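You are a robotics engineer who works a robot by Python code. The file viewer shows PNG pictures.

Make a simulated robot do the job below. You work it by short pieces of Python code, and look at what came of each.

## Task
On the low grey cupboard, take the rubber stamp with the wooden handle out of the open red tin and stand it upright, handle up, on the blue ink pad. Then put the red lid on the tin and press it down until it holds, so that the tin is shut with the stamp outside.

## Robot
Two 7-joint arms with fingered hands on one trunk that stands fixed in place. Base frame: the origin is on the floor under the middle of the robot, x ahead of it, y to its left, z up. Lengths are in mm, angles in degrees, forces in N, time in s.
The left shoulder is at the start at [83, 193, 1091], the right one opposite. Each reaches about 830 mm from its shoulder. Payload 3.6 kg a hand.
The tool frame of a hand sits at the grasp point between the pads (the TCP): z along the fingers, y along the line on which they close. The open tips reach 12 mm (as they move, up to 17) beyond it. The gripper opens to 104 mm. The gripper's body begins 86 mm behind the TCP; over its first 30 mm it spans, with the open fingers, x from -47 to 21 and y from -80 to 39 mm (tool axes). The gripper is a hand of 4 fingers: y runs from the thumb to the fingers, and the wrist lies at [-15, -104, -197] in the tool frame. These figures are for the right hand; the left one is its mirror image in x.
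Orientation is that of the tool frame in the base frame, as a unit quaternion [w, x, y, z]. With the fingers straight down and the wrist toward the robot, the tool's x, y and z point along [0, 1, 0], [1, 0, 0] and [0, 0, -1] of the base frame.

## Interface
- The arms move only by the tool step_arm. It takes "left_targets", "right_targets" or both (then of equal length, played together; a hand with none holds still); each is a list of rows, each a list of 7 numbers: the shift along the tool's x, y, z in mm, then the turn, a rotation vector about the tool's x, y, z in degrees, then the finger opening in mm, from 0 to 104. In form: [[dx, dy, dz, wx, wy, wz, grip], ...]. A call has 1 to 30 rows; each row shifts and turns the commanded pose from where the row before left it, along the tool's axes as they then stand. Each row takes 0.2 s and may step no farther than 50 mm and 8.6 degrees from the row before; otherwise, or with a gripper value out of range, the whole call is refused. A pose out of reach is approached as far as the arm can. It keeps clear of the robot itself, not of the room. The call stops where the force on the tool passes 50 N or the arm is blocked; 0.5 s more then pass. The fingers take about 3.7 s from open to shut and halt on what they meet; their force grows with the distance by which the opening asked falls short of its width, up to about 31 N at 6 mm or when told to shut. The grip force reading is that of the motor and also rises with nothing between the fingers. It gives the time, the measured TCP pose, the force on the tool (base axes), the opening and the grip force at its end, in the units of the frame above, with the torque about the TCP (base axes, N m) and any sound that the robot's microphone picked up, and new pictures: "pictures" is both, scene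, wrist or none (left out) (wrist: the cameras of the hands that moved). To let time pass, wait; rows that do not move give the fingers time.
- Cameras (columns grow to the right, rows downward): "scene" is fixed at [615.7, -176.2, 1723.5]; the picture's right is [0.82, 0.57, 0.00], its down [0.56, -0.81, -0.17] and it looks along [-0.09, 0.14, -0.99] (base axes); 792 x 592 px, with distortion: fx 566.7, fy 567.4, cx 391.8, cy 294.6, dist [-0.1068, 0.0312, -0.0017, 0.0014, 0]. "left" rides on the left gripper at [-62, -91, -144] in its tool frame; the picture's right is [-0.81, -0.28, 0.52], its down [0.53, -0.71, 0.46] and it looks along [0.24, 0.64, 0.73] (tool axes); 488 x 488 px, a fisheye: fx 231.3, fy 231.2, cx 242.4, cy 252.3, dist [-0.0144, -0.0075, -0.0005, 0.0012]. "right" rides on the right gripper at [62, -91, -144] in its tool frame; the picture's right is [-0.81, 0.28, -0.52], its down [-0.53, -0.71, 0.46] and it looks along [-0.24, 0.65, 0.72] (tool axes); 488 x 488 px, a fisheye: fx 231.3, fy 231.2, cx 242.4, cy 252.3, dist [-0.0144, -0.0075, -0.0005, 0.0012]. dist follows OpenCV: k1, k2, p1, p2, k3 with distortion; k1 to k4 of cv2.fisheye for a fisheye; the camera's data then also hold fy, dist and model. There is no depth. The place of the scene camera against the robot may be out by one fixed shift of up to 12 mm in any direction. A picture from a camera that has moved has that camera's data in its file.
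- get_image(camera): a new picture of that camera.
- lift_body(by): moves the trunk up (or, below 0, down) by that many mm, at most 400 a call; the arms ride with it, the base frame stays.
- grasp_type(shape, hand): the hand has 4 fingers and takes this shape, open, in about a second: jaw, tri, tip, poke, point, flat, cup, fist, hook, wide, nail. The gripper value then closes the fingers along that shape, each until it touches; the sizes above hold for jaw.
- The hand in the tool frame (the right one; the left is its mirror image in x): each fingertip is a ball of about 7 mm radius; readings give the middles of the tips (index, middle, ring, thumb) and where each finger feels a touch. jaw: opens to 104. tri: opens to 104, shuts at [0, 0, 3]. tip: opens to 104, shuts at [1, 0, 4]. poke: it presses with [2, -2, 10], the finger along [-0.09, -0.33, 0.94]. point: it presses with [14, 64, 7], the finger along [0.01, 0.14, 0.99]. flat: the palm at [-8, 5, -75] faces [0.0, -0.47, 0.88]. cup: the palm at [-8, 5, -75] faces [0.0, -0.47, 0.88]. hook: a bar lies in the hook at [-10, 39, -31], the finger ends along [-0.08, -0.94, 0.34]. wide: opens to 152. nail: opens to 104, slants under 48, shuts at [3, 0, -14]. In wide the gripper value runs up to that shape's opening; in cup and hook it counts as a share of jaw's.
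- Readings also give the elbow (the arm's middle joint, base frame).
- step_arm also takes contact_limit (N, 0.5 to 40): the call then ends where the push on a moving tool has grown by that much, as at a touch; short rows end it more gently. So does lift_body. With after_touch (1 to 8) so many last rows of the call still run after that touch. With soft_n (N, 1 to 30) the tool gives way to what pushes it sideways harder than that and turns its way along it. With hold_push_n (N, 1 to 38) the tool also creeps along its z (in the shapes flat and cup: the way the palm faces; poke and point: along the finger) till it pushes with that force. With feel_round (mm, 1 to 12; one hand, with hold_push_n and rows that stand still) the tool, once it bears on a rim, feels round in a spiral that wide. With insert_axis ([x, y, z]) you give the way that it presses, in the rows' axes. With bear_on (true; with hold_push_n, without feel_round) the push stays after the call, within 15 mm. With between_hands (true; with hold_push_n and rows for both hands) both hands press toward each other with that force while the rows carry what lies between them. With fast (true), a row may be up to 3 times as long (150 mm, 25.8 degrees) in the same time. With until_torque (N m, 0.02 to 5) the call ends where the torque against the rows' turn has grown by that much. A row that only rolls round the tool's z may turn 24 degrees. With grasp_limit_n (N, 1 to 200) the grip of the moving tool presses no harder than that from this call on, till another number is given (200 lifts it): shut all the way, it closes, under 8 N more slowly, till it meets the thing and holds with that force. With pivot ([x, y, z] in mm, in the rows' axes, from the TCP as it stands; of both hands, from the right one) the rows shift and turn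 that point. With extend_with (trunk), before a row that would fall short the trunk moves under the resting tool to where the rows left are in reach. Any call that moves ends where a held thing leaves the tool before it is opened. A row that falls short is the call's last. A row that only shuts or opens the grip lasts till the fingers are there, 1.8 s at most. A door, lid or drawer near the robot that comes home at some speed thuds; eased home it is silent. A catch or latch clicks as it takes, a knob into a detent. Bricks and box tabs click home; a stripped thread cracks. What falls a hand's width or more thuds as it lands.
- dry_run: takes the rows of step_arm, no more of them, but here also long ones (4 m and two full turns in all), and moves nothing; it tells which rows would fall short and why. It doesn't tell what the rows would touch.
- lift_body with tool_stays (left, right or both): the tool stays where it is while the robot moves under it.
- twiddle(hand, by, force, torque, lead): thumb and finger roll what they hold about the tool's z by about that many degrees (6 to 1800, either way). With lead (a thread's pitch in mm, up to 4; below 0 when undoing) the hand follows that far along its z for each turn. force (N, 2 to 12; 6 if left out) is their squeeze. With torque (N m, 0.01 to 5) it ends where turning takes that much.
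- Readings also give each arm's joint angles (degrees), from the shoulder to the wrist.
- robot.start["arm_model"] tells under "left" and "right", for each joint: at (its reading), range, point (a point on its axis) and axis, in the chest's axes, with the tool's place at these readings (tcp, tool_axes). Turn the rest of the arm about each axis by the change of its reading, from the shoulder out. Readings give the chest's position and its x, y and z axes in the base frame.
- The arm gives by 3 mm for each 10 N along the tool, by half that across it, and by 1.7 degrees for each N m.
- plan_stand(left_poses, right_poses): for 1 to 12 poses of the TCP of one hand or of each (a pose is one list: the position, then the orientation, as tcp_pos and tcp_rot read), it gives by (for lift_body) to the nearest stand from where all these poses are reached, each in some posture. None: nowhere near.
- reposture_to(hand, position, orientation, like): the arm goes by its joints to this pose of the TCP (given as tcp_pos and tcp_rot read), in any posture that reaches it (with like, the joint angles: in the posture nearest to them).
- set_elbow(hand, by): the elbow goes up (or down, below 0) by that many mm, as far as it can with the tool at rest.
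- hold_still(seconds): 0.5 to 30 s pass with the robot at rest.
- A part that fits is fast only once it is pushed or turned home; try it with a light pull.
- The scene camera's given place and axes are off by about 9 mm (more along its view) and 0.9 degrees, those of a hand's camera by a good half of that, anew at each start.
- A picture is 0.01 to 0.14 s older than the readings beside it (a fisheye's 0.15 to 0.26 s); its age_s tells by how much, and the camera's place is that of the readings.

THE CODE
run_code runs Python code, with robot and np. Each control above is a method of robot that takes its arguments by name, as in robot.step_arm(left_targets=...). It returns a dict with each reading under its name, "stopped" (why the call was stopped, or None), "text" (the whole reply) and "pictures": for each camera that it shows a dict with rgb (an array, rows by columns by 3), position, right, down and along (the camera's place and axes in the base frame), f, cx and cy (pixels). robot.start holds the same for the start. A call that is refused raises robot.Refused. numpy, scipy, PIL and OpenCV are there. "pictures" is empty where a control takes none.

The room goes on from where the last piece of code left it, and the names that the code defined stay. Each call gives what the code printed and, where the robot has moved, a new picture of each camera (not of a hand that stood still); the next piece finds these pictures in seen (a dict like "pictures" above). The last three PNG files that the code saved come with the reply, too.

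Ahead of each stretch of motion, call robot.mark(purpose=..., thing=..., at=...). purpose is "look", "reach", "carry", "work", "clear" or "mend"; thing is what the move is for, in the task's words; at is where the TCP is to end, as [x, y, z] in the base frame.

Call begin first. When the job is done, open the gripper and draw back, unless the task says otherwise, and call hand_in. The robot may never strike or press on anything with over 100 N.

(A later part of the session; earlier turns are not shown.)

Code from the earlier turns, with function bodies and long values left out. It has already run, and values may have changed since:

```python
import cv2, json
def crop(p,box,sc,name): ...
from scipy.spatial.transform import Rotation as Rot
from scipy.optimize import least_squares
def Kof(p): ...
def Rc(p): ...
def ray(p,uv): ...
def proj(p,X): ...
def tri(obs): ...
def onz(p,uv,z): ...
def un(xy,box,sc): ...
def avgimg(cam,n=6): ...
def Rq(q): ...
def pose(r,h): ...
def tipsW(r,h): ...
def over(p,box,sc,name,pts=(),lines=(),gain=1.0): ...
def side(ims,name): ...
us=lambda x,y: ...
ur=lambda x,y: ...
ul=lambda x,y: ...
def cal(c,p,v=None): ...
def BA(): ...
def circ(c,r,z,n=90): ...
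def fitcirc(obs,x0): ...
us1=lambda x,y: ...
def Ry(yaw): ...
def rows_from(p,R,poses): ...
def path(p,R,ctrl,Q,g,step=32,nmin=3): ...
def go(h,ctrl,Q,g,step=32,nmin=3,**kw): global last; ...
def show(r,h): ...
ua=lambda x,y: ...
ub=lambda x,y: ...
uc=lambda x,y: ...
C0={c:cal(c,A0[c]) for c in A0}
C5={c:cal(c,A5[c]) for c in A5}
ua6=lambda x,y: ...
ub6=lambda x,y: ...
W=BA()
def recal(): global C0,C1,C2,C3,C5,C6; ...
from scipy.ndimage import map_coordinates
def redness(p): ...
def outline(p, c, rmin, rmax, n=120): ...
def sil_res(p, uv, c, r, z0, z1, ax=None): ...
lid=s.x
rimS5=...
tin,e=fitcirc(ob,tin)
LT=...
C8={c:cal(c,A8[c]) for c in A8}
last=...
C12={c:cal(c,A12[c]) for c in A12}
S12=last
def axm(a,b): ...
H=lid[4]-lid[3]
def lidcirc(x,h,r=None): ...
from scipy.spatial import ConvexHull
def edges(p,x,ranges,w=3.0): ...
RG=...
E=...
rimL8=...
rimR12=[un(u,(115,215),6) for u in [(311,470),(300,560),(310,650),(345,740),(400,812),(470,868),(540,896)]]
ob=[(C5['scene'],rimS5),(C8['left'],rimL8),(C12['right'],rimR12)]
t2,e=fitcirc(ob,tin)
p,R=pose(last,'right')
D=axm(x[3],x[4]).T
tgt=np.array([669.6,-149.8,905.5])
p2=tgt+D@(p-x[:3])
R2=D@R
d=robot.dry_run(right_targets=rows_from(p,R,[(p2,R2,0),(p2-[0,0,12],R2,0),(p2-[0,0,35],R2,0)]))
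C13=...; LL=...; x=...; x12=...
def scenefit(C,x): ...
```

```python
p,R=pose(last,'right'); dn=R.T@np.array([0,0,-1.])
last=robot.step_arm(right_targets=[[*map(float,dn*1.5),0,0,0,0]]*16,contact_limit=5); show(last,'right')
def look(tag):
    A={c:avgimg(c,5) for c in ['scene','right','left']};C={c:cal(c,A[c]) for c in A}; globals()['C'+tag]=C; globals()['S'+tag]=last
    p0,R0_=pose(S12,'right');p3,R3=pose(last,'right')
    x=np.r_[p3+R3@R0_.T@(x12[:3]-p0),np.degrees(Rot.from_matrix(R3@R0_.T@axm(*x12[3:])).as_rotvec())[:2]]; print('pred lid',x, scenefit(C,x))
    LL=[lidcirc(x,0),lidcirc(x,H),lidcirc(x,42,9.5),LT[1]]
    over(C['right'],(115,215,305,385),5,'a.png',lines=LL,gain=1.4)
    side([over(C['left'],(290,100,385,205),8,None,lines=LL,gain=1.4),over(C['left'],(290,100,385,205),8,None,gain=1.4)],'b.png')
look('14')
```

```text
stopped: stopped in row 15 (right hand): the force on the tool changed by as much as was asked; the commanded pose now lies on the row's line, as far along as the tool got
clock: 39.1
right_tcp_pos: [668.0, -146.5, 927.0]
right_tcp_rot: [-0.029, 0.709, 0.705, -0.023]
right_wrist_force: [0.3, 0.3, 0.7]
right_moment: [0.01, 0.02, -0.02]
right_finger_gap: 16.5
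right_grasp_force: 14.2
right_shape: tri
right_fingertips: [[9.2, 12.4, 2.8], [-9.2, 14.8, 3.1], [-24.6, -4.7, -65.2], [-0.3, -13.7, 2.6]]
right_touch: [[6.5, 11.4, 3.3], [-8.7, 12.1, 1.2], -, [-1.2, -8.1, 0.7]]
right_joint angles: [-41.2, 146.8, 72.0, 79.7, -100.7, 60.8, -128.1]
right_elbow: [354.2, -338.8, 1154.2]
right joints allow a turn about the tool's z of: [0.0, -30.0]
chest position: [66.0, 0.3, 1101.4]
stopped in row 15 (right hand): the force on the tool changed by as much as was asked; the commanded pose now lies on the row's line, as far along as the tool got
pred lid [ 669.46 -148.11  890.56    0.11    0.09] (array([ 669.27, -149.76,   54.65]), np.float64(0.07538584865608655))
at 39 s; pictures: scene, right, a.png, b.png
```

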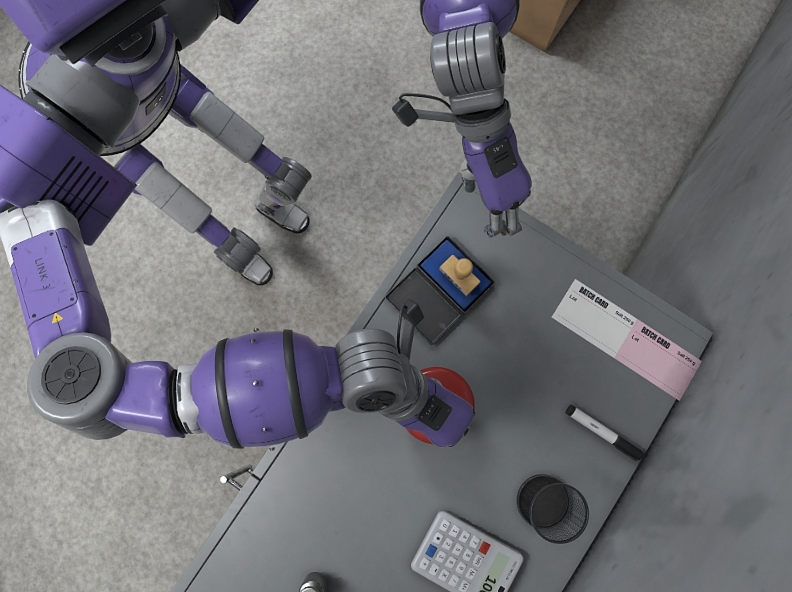

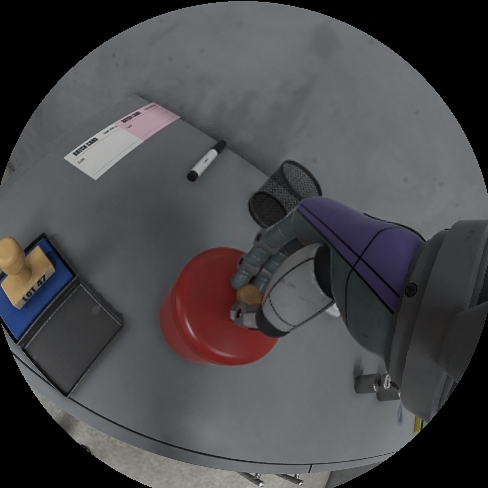

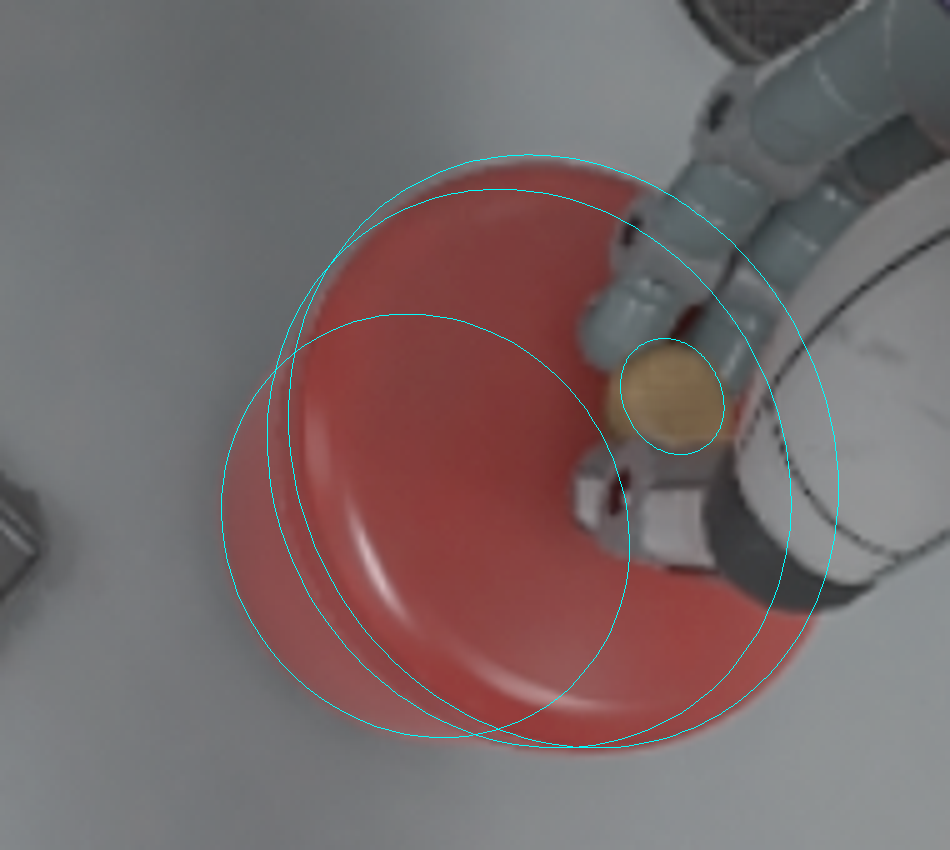

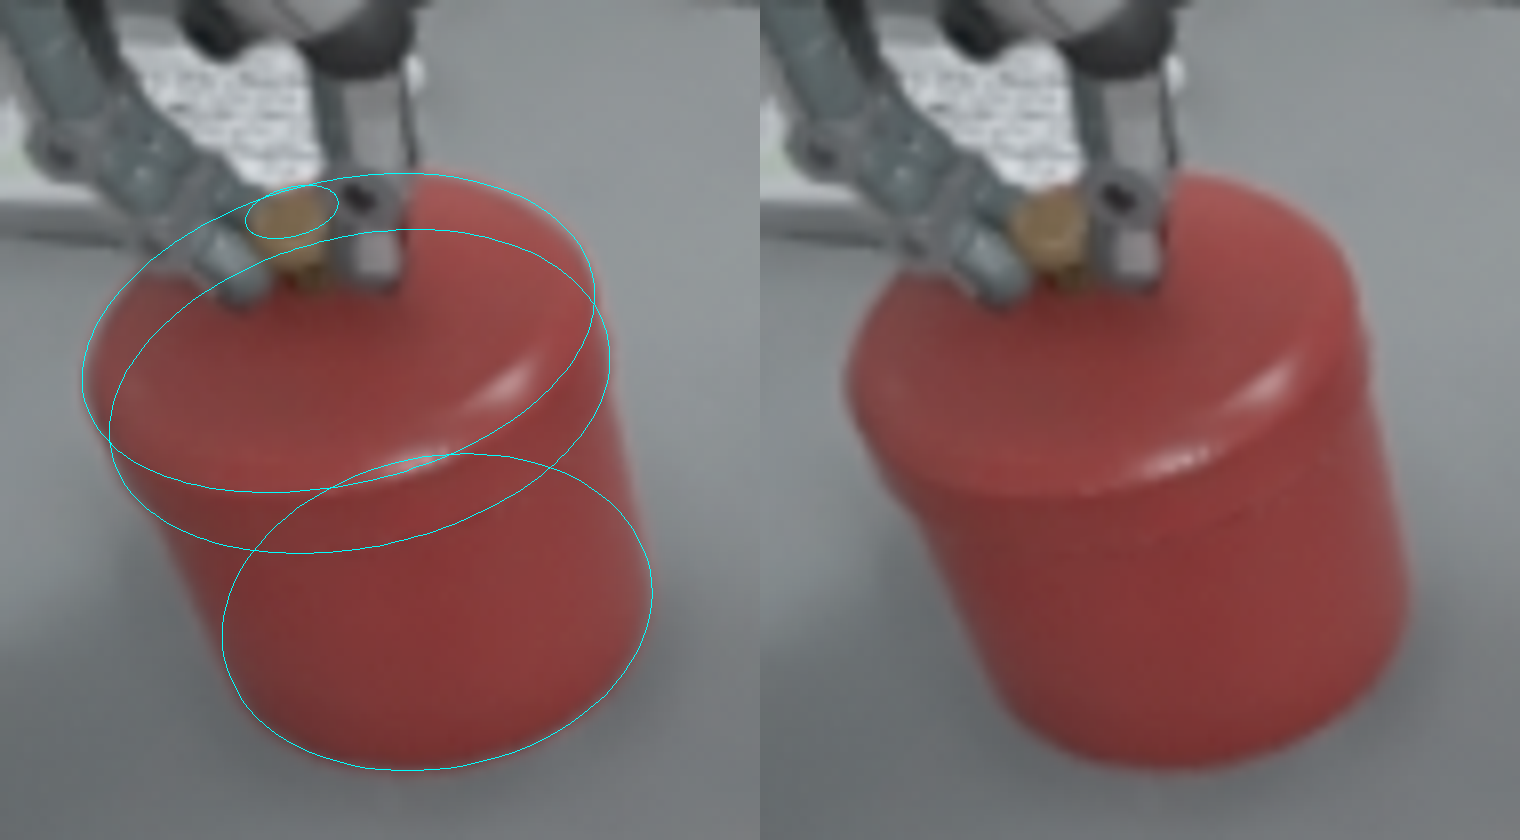

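```python
robot.mark(purpose='work',thing='red lid, press it down until it holds',at=[668,-147.5,921])
p,R=pose(last,'right'); dn=R.T@np.array([0,-0.06,-1.])
last=robot.step_arm(right_targets=[[*map(float,dn*2),0,0,0,0]]*7+[[0,0,0,0,0,0,0]]*2,contact_limit=36); show(last,'right')
look('15')
```

```text
stopped: None
clock: 41.1
right_tcp_pos: [670.1, -146.6, 922.6]
right_tcp_rot: [-0.022, 0.708, 0.706, -0.017]
right_wrist_force: [1.5, -2.1, 18.5]
right_mean force: [0.89, -1.72, 18.35]
right_moment: [0.0, -0.24, 0.04]
right_finger_gap: 16.8
right_grasp_force: 14.0
right_shape: tri
right_fingertips: [[7.9, 10.4, 1.5], [-10.5, 13.5, 2.6], [-24.6, -4.7, -65.2], [0.5, -14.0, 1.9]]
right_touch: [[5.2, 11.0, 7.9], [-11.1, 11.0, 5.0], -, [-1.1, -9.0, 0.2]]
right_joint angles: [-41.3, 146.5, 71.4, 80.4, -101.9, 59.4, -126.9]
right_elbow: [352.2, -341.3, 1151.3]
right joints allow a turn about the tool's z of: [0.0, -30.0]
chest position: [66.1, 0.4, 1101.7]
heard: snap
pred lid [ 672.24 -148.25  886.19    0.03   -0.97] (array([ 669.76, -149.55,   54.87]), np.float64(0.09788559523444462))
at 41 s; pictures: scene, a.png, b.png
```

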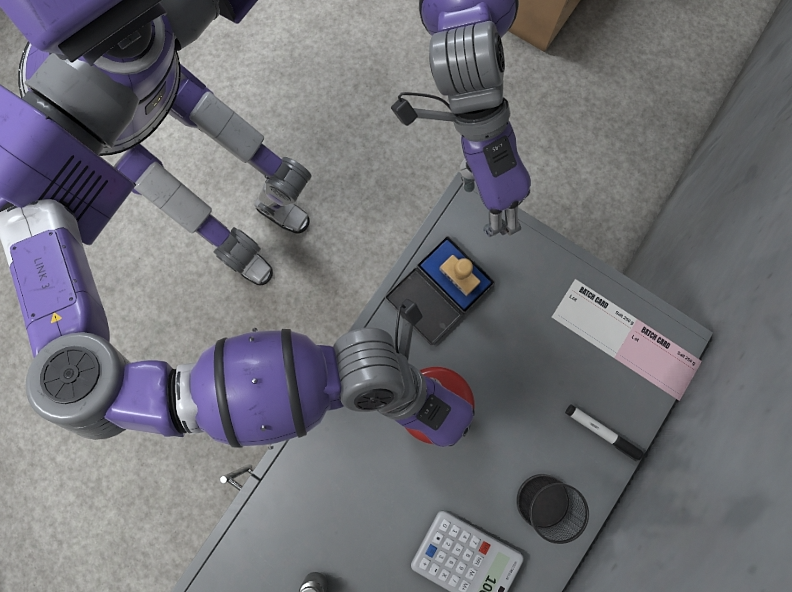

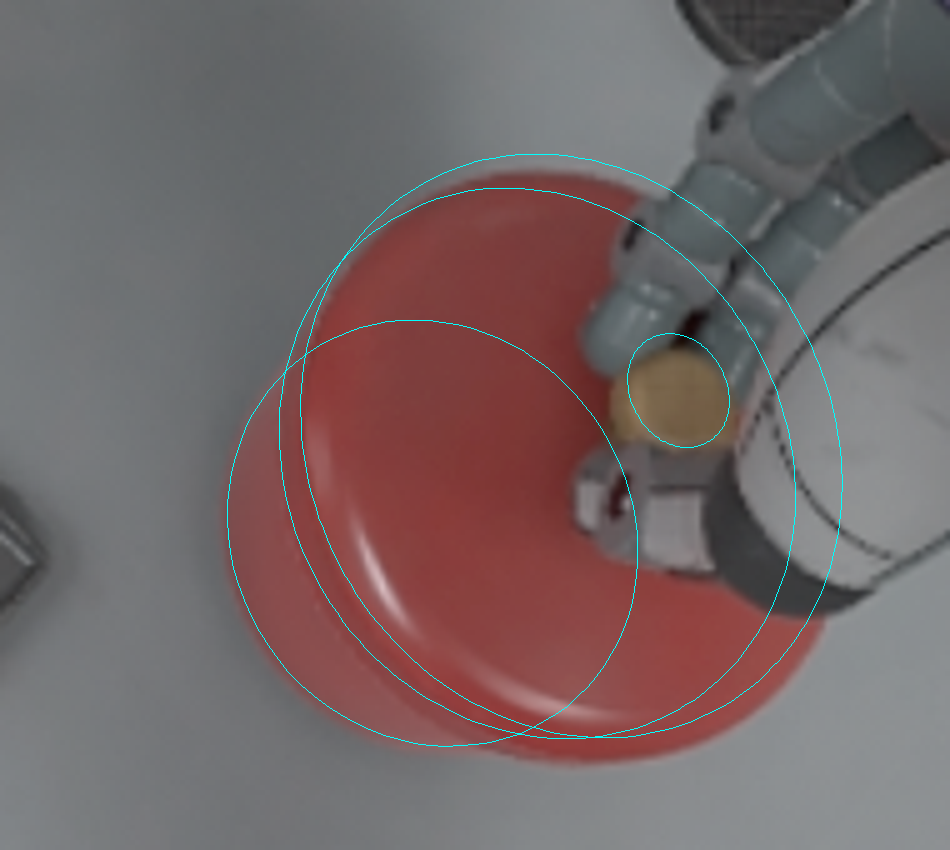

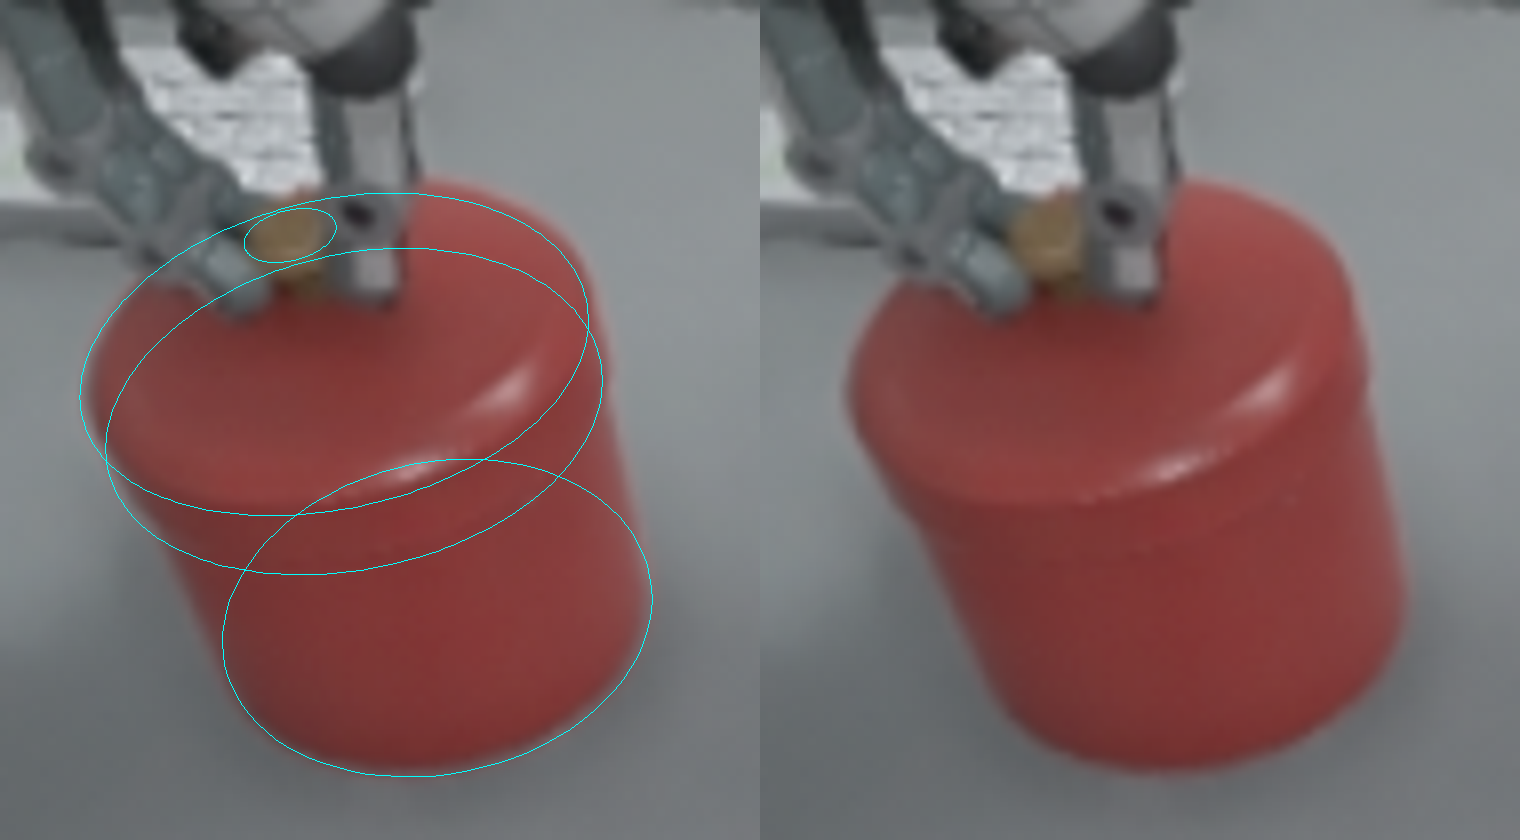

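```python
robot.mark(purpose='work',thing='red lid, check with a light pull that it holds',at=[668,-147,931])
p,R=pose(S14,'right'); up=R.T@np.array([0,0,1.])
last=robot.step_arm(right_targets=[[*map(float,up*d),0,0,0,0] for d in [4,5,5,3,2]]+[[0,0,0,0,0,0,0]]*3); show(last,'right')
look('16')
def bottom(C):
    p=C['left']; Rr=redness(p); out=[]
    for u in range(334,350,2):
        ys=np.arange(185,203,.05); v=map_coordinates(Rr,[ys,np.full_like(ys,u)],order=1); j=np.where(v>v[:60].mean()/2)[0][-1]; out.append((u,ys[j]))
    return least_squares(lambda z:sil_res(p,np.array(out),t2[:2],52.65,z[0],z[0]+60),[822.]).x
print([bottom(C) for C in (C13,C14,C15,C16)])
```

```text
stopped: None
clock: 42.8
right_tcp_pos: [668.5, -148.3, 931.2]
right_tcp_rot: [-0.028, 0.708, 0.706, -0.024]
right_wrist_force: [0.2, -0.2, -0.1]
right_mean force: [0.07, 0.31, -0.61]
right_moment: [-0.01, -0.03, 0.01]
right_finger_gap: 15.7
right_grasp_force: 14.0
right_shape: tri
right_fingertips: [[8.6, 12.3, 2.9], [-10.5, 13.9, 2.9], [-24.6, -4.7, -65.2], [1.1, -13.1, 1.6]]
right_touch: [[6.6, 10.9, 3.7], [-8.8, 11.0, 3.7], -, [-1.3, -8.2, 0.2]]
right_joint angles: [-40.2, 146.8, 71.3, 79.7, -99.7, 60.8, -128.4]
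right_elbow: [352.1, -339.0, 1158.6]
right joints allow a turn about the tool's z of: [0.0, -20.0]
chest position: [64.9, 1.0, 1100.3]
heard: pop
pred lid [ 669.97 -150.    894.76   -0.05    0.09] (array([ 667.92, -150.85,   54.76]), np.float64(0.09664152201925091))
[array([825.2]), array([824.03]), array([825.68]), array([825.28])]
at 43 s; pictures: scene, right, a.png, b.png
```

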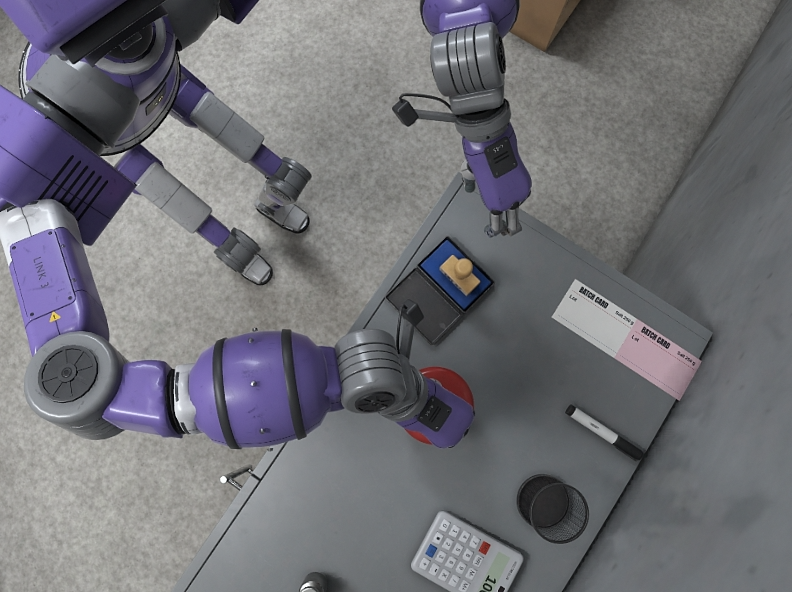

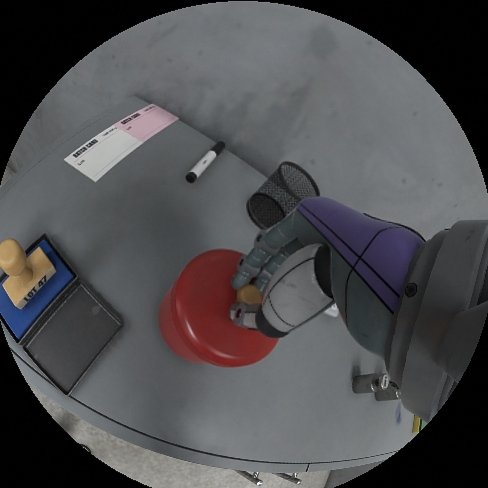

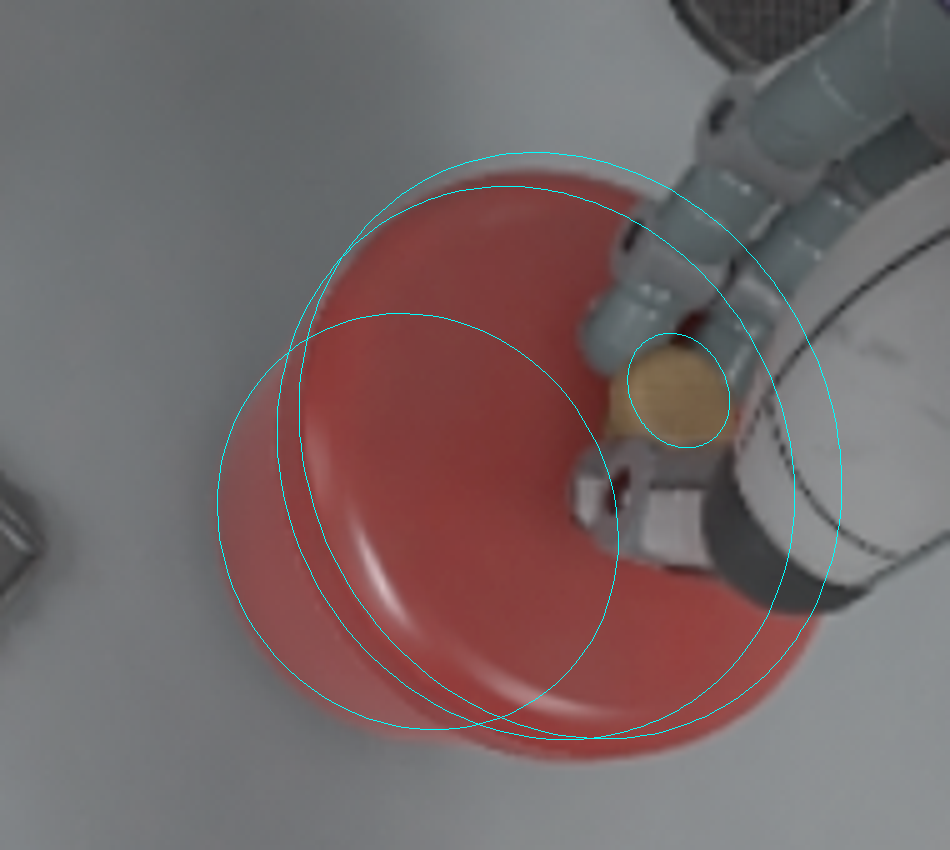

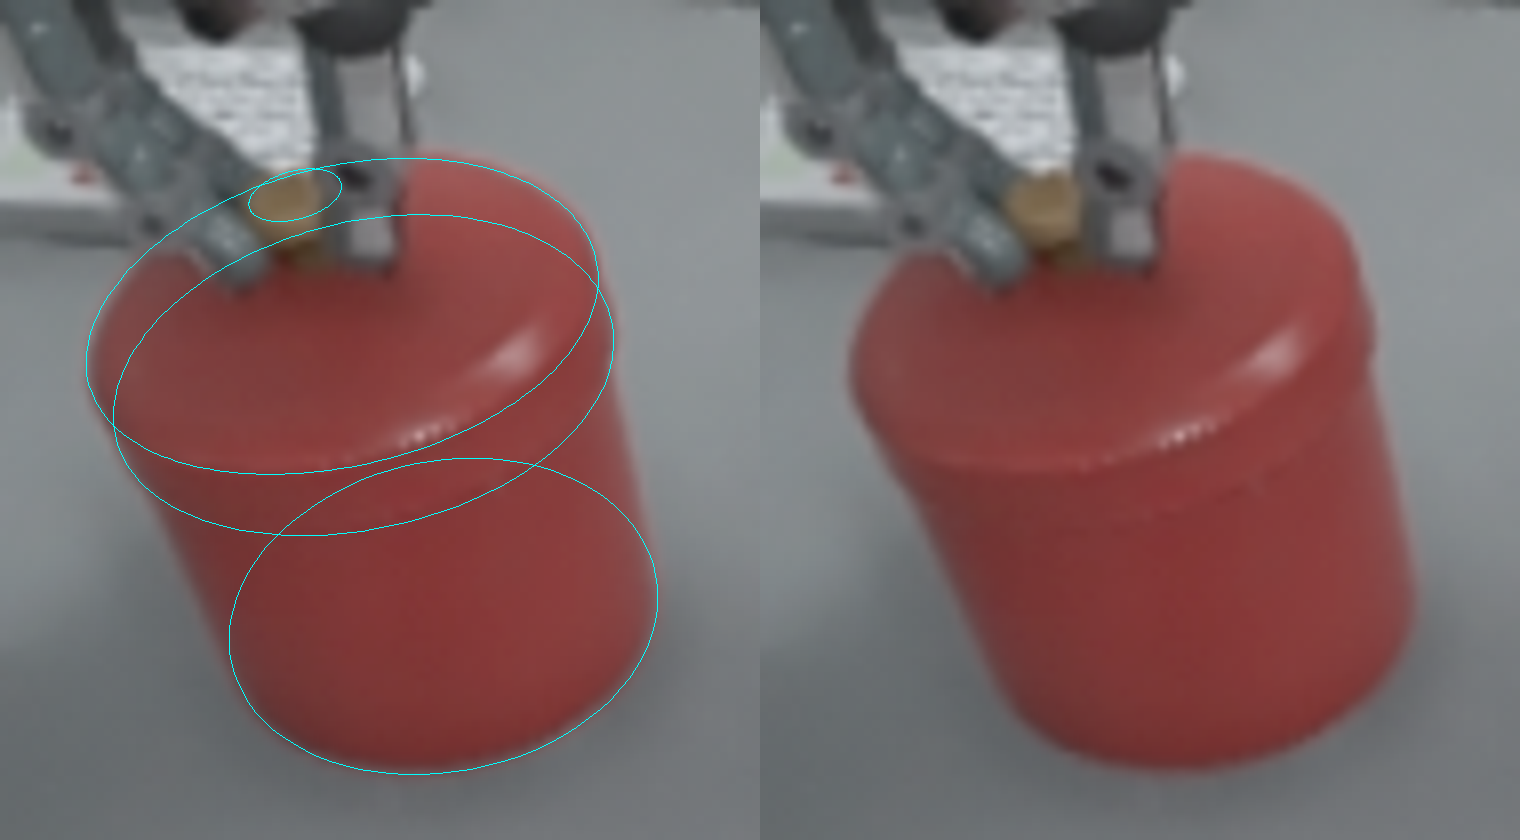

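```python
robot.mark(purpose='mend',thing='red lid, lift it clear to press it home again',at=[669.8,-147.6,950])
p,R=pose(last,'right')
go('right',[[p[0]+.6,p[1]+.4,943],[669.8,-147.6,950]],R,0,step=8); show(last,'right')
A17={c:avgimg(c,6) for c in ['scene','right','left']};C17={c:cal(c,A17[c]) for c in A17};S17=last
def fitlid(C,x,RG):
    for it in range(4):
        E={c:edges(C[c],x,RG[c],3. if it==0 else 2.2) for c in RG}; E={c:e[np.isfinite(e).all(1)] for c,e in E.items()}
        s=least_squares(lambda x:np.concatenate([sil_res(C[c],E[c],x[:2],lid[2],x[2],x[2]+H,axm(x[3],x[4])) for c in E]),x,loss='soft_l1',f_scale=.4); x=s.x; print(x,np.median(abs(s.fun)))
    for c in E: print(c,least_squares(lambda y:sil_res(C[c],E[c],y[:2],y[2],x[2],x[2]+H,axm(x[3],x[4])),[*x[:2],54.6],loss='soft_l1',f_scale=.4).x)
    return x
RG['scene']=[(250,360,'g'),(0,12,'g'),(105,140,'g')]
p,R=pose(last,'right')
x17=x=fitlid(C17,np.r_[p+[0,-2.5,-36],0,1],RG)
LL=[lidcirc(x,0),lidcirc(x,H),lidcirc(x,42,9.5)]
over(C17['right'],(115,215,305,385),6,'a.png',lines=LL+LT,gain=1.4)
over(C17['left'],(290,90,385,205),9,'b.png',lines=LL+LT,gain=1.4)
```

```text
stopped: None
clock: 43.9
right_tcp_pos: [667.7, -147.9, 949.1]
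right_tcp_rot: [-0.027, 0.708, 0.706, -0.025]
right_wrist_force: [-0.5, -0.2, -0.6]
right_moment: [-0.01, 0.01, -0.04]
right_finger_gap: 14.4
right_grasp_force: 14.0
right_shape: tri
right_fingertips: [[8.6, 12.3, 2.9], [-10.5, 13.9, 2.9], [-24.6, -4.7, -65.2], [1.1, -13.1, 1.6]]
right_touch: [[5.8, 11.2, 3.9], [-8.1, 11.5, 3.0], -, [-1.1, -7.5, 1.2]]
right_joint angles: [-39.8, 146.7, 73.8, 79.1, -99.3, 63.4, -129.8]
right_elbow: [351.5, -338.6, 1162.8]
right joints allow a turn about the tool's z of: [0.0, -20.0]
chest position: [66.6, 0.3, 1102.5]
[ 668.08 -150.46  910.77   -0.42    0.49] 0.6636508485378414
[ 668.14 -150.43  910.69   -0.41    0.47] 0.6136178486283193
[ 668.16 -150.42  910.67   -0.4     0.48] 0.6074872420282453
[ 668.16 -150.42  910.66   -0.4     0.48] 0.6066591957457561
right [ 667.76 -150.72   54.83]
left [ 668.83 -149.72   54.34]
scene [ 667.36 -150.78   54.88]
at 44 s; pictures: scene, right, a.png, b.png
```

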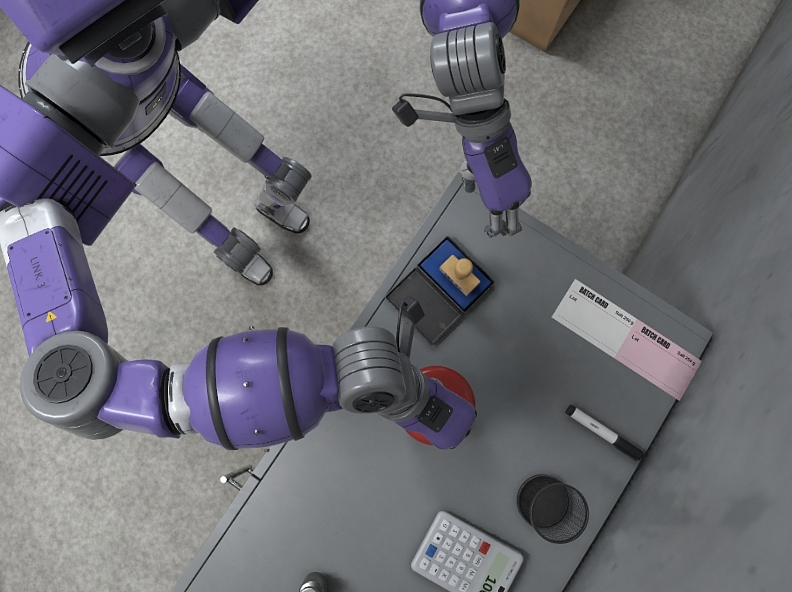

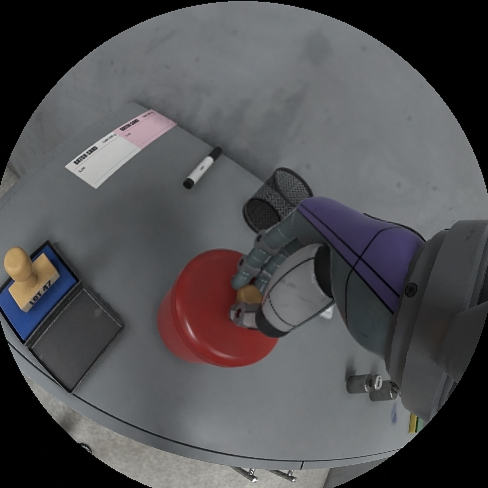

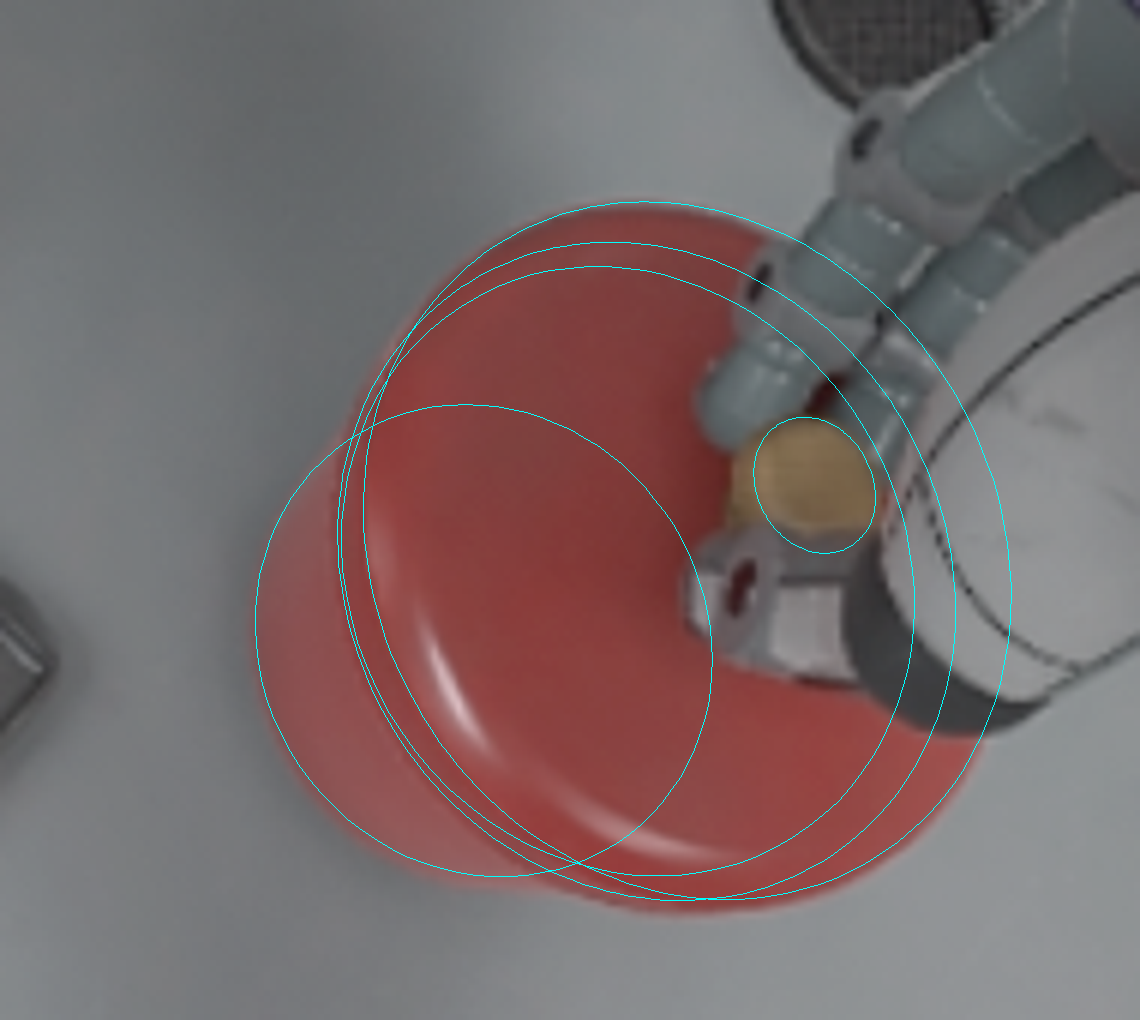

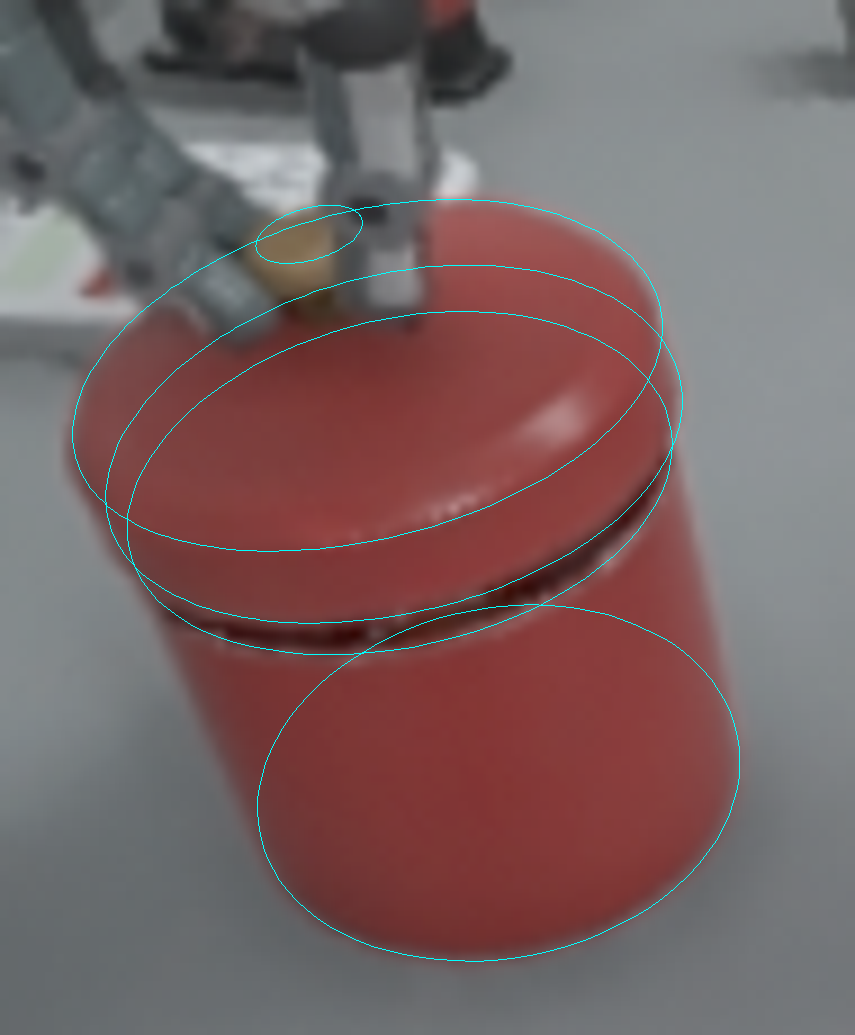

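```python
last=robot.hold_still(seconds=0.5); show(last,'right')
A17={c:avgimg(c,6) for c in ['scene','right','left']};C17={c:cal(c,A17[c]) for c in A17};S17=last
p,R=pose(last,'right')
x17=x=fitlid(C17,np.r_[p+[0,-2.5,-36],0,1],RG)
LL=[lidcirc(x,0),lidcirc(x,H),lidcirc(x,42,9.5)]
def tinfit(p,ranges,c0):
    uv=np.r_[proj(p,circ(c0,52.6,824,180)),proj(p,circ(c0,52.6,880,180))]; h=uv[ConvexHull(uv).vertices]
    h=np.concatenate([np.linspace(h[i],h[(i+1)%len(h)],max(1,int(np.linalg.norm(h[i]-h[(i+1)%len(h)]))),endpoint=False) for i in range(len(h))])
    c=proj(p,[*c0[:2],852]); Rr=redness(p); out=[]
    for i in range(len(h)):
        t=h[(i+1)%len(h)]-h[i-1]; n=np.array([t[1],-t[0]]); n/=np.linalg.norm(n); n*=np.sign(n@(h[i]-c)); a=np.degrees(np.arctan2(*(h[i]-c)[::-1]))%360
        if any(a0<=a<=a1 for a0,a1 in ranges):
            s=np.arange(-3.5,3.5,.1); q=h[i]+s[:,None]*n; v=map_coordinates(Rr,[q[:,1],q[:,0]],order=3)
            g=np.clip(-np.gradient(v),0,None); g=np.where(g>.5*g.max(),g,0); out.append(h[i]+n*(g@s)/g.sum())
    return least_squares(lambda y:sil_res(p,np.array(out),y,52.9,824.5,900),c0[:2],loss='soft_l1',f_scale=.4).x
for nm,C in [('12',C12),('13',C13),('14',C14),('15',C15),('16',C16),('17',C17)]:
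    print(nm,tinfit(C['left'],[(0,185),(335,360)],t2),tinfit(C['right'],[(100,195)],t2))
over(C17['right'],(115,215,305,385),6,'a.png',lines=LL+LT,gain=1.4)
over(C17['left'],(290,90,385,205),9,'b.png',lines=LL+LT,gain=1.4)
```

```text
stopped: None
clock: 44.4
right_tcp_pos: [667.8, -147.8, 949.0]
right_tcp_rot: [-0.028, 0.708, 0.706, -0.024]
right_wrist_force: [0.7, -0.2, -0.7]
right_mean force: [0.03, -0.14, -0.41]
right_moment: [-0.01, 0.01, 0.01]
right_finger_gap: 14.4
right_grasp_force: 14.3
right_shape: tri
right_fingertips: [[8.6, 12.3, 2.9], [-10.5, 13.9, 2.9], [-24.6, -4.7, -65.2], [1.1, -13.1, 1.6]]
right_touch: [[6.0, 10.6, 4.0], [-9.2, 10.8, 2.5], -, [-1.9, -7.7, 1.2]]
right_joint angles: [-39.8, 146.8, 73.8, 79.0, -99.3, 63.4, -129.8]
right_elbow: [351.5, -338.6, 1162.8]
chest position: [66.6, 0.3, 1102.5]
[ 667.91 -150.06  913.54    0.38    0.87] 0.7171341105552429
[ 667.99 -150.08  913.5     0.39    0.95] 0.6547046661929876
[ 668.   -150.08  913.49    0.38    0.95] 0.6480881615310139
[ 668.   -150.08  913.5     0.39    0.95] 0.6474608594466993
right [ 666.99 -149.86   54.17]
left [ 669.2  -149.55   54.63]
scene [ 667.28 -150.34   54.74]
12 [ 669.38 -149.55] [ 669.63 -150.27]
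13 [ 669.75 -150.22] [ 669.02 -149.14]
14 [ 669.56 -149.02] [ 669.51 -150.21]
15 [ 670.86 -149.98] [ 668.42 -149.55]
16 [ 670.11 -149.86] [ 667.57 -151.11]
17 [ 670.15 -149.84] [ 667.11 -149.32]
at 44 s; pictures: scene, a.png, b.png
```

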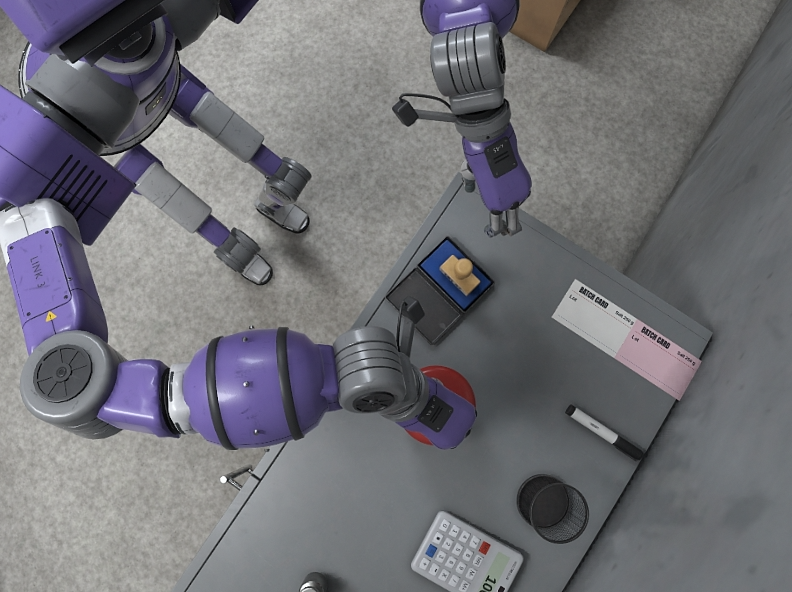

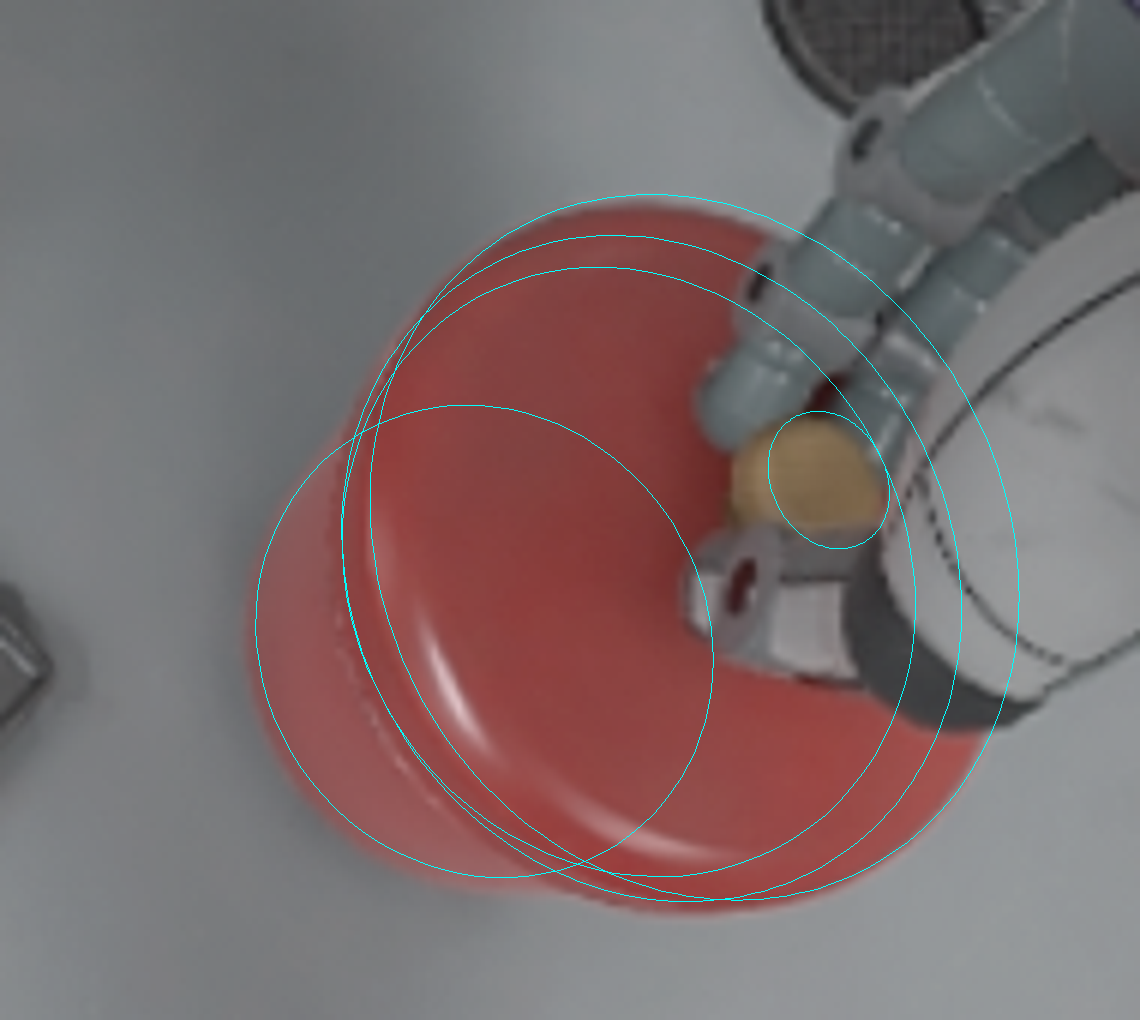

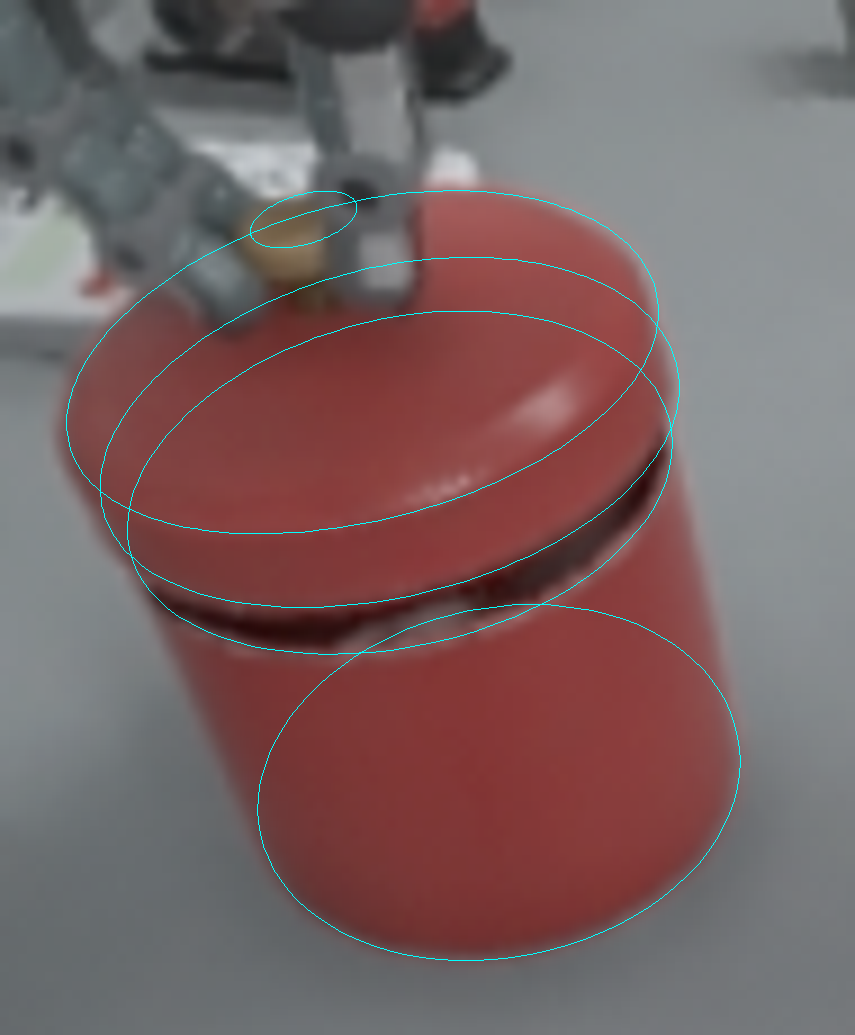

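```python
def relock(pref,p,feats,hw=7):
    # re-solve the camera pose of p from patches round known fixed points in pref
    g0=cv2.cvtColor(pref['rgb'],cv2.COLOR_RGB2GRAY);g1=cv2.cvtColor(p['rgb'],cv2.COLOR_RGB2GRAY);U=[];X=[]
    for P in feats:
        a=proj(pref,P);b=proj(p,P)
        if min(*a,*b)<14: continue
        t=cv2.resize(cv2.getRectSubPix(g0,(2*hw+1,)*2,tuple(map(float,a))),None,fx=8,fy=8,interpolation=cv2.INTER_CUBIC)
        s=cv2.resize(cv2.getRectSubPix(g1,(2*hw+9,)*2,tuple(map(float,b))),None,fx=8,fy=8,interpolation=cv2.INTER_CUBIC)
        m=cv2.matchTemplate(s,t,cv2.TM_CCOEFF_NORMED);_,v,_,l=cv2.minMaxLoc(m)
        if v>.93: U.append(b+np.array(l)/8-4);X.append(P)
    U=np.array(U)
    s=least_squares(lambda v:np.r_[((proj(cal('left',p,v),X)-U)/.15).ravel(),v/[1.5,1.5,1.5,.25,.25,.25]],np.zeros(6),loss='soft_l1')
    return cal('left',p,s.x),len(X),s.x
F=[W[k] for k in ['padA','padB','padC','padD','coverE','coverF','cuptop','red','c1','c2','c3','c4','c5']]+[onz(C0['scene'],us(685,603),830),onz(C0['scene'],us(860,715),832)]
CC={}
for nm,C in [('12',C12),('13',C13),('14',C14),('15',C15),('16',C16),('17',C17)]:
    l,n1,v1=relock(C12['left'],C['left'],F[:8]+F[13:]); r_,n2,v2=relock(C12['right'],C['right'],F[1:3]+F[4:7]+F[8:])
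    CC[nm]={'left':l,'right':r_,'scene':C['scene']}
    print(nm,n1,n2,tinfit(l,[(0,185),(335,360)],t2),tinfit(r_,[(100,195)],t2),v1,v2)
RG2=dict(RG);RG2['right']=[(20,95,'g'),(200,280,'g')]
x17=x=fitlid(CC['17'],x17,RG2)
RG3=dict(RG2);RG3['left']=[(165,200,'g'),(305,350,'g')]
for nm,z in [('14',890),('15',888)]:
    print(nm);fitlid(CC[nm],np.array([669.5,-150,z,0,0]),RG3)
```

```text
12 10 12 [ 669.38 -149.55] [ 669.63 -150.27] [0. 0. 0. 0. 0. 0.] [0. 0. 0. 0. 0. 0.]
13 9 11 [ 669.23 -149.57] [ 669.79 -149.97] [-0.11  0.46  0.15 -0.02  0.03  0.02] [-0.91  0.41  0.29  0.12  0.35 -0.1 ]
14 9 11 [ 669.46 -148.82] [ 669.75 -149.29] [-0.05  0.27  0.18  0.01  0.02 -0.01] [-1.58  0.62  1.68  0.1   0.03 -0.03]
15 9 11 [ 669.45 -148.66] [ 669.63 -149.22] [ 0.31  1.4  -0.3  -0.02  0.04 -0.04] [-0.54 -0.05  2.41  0.02  0.03  0.17]
16 9 11 [ 668.35 -149.62] [ 668.77 -150.13] [ 1.62 -0.2   0.96 -0.06  0.04  0.07] [-0.63 -0.06  2.68  0.04 -0.09  0.21]
17 9 11 [ 668.41 -149.76] [ 668.86 -150.22] [ 1.36 -0.14  0.98 -0.05  0.09  0.05] [ 0.13 -0.22  2.64 -0.    0.11 -0.01]
[ 668.17 -150.3   912.     -0.39    1.71] 0.36341537253494494
[ 668.18 -150.24  911.94   -0.29    1.77] 0.34638074134549157
[ 668.18 -150.24  911.94   -0.29    1.77] 0.34816368719879165
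[ 668.18 -150.24  911.94   -0.3     1.77] 0.3538854736567387
right [ 667.45 -149.82   54.27]
left [ 668.57 -150.16   54.67]
scene [ 667.27 -150.42   54.87]
14
[ 670.6  -150.08  886.8    -3.85   -3.65] 0.2334951223626831
[ 670.62 -150.05  886.82   -3.73   -3.59] 0.2242223376185386
[ 670.62 -150.05  886.81   -3.75   -3.59] 0.2175458362386209
[ 670.62 -150.05  886.81   -3.74   -3.58] 0.21693900701287205
right [ 670.43 -149.97   54.51]
left [ 670.72 -149.86   54.72]
scene [ 670.27 -150.32   54.93]
15
[ 670.06 -150.06  885.46   -4.03   -3.31] 0.215337712586674
[ 670.09 -150.06  885.47   -4.04   -3.35] 0.2175936734584134
[ 670.09 -150.06  885.47   -4.04   -3.34] 0.2163540579181813
[ 670.09 -150.06  885.47   -4.05   -3.34] 0.21654966884546312
right [ 669.64 -149.87   54.49]
left [ 670.35 -149.99   54.64]
scene [ 669.94 -150.27   54.88]
at 44 s; pictures: none, as the robot has not moved
```

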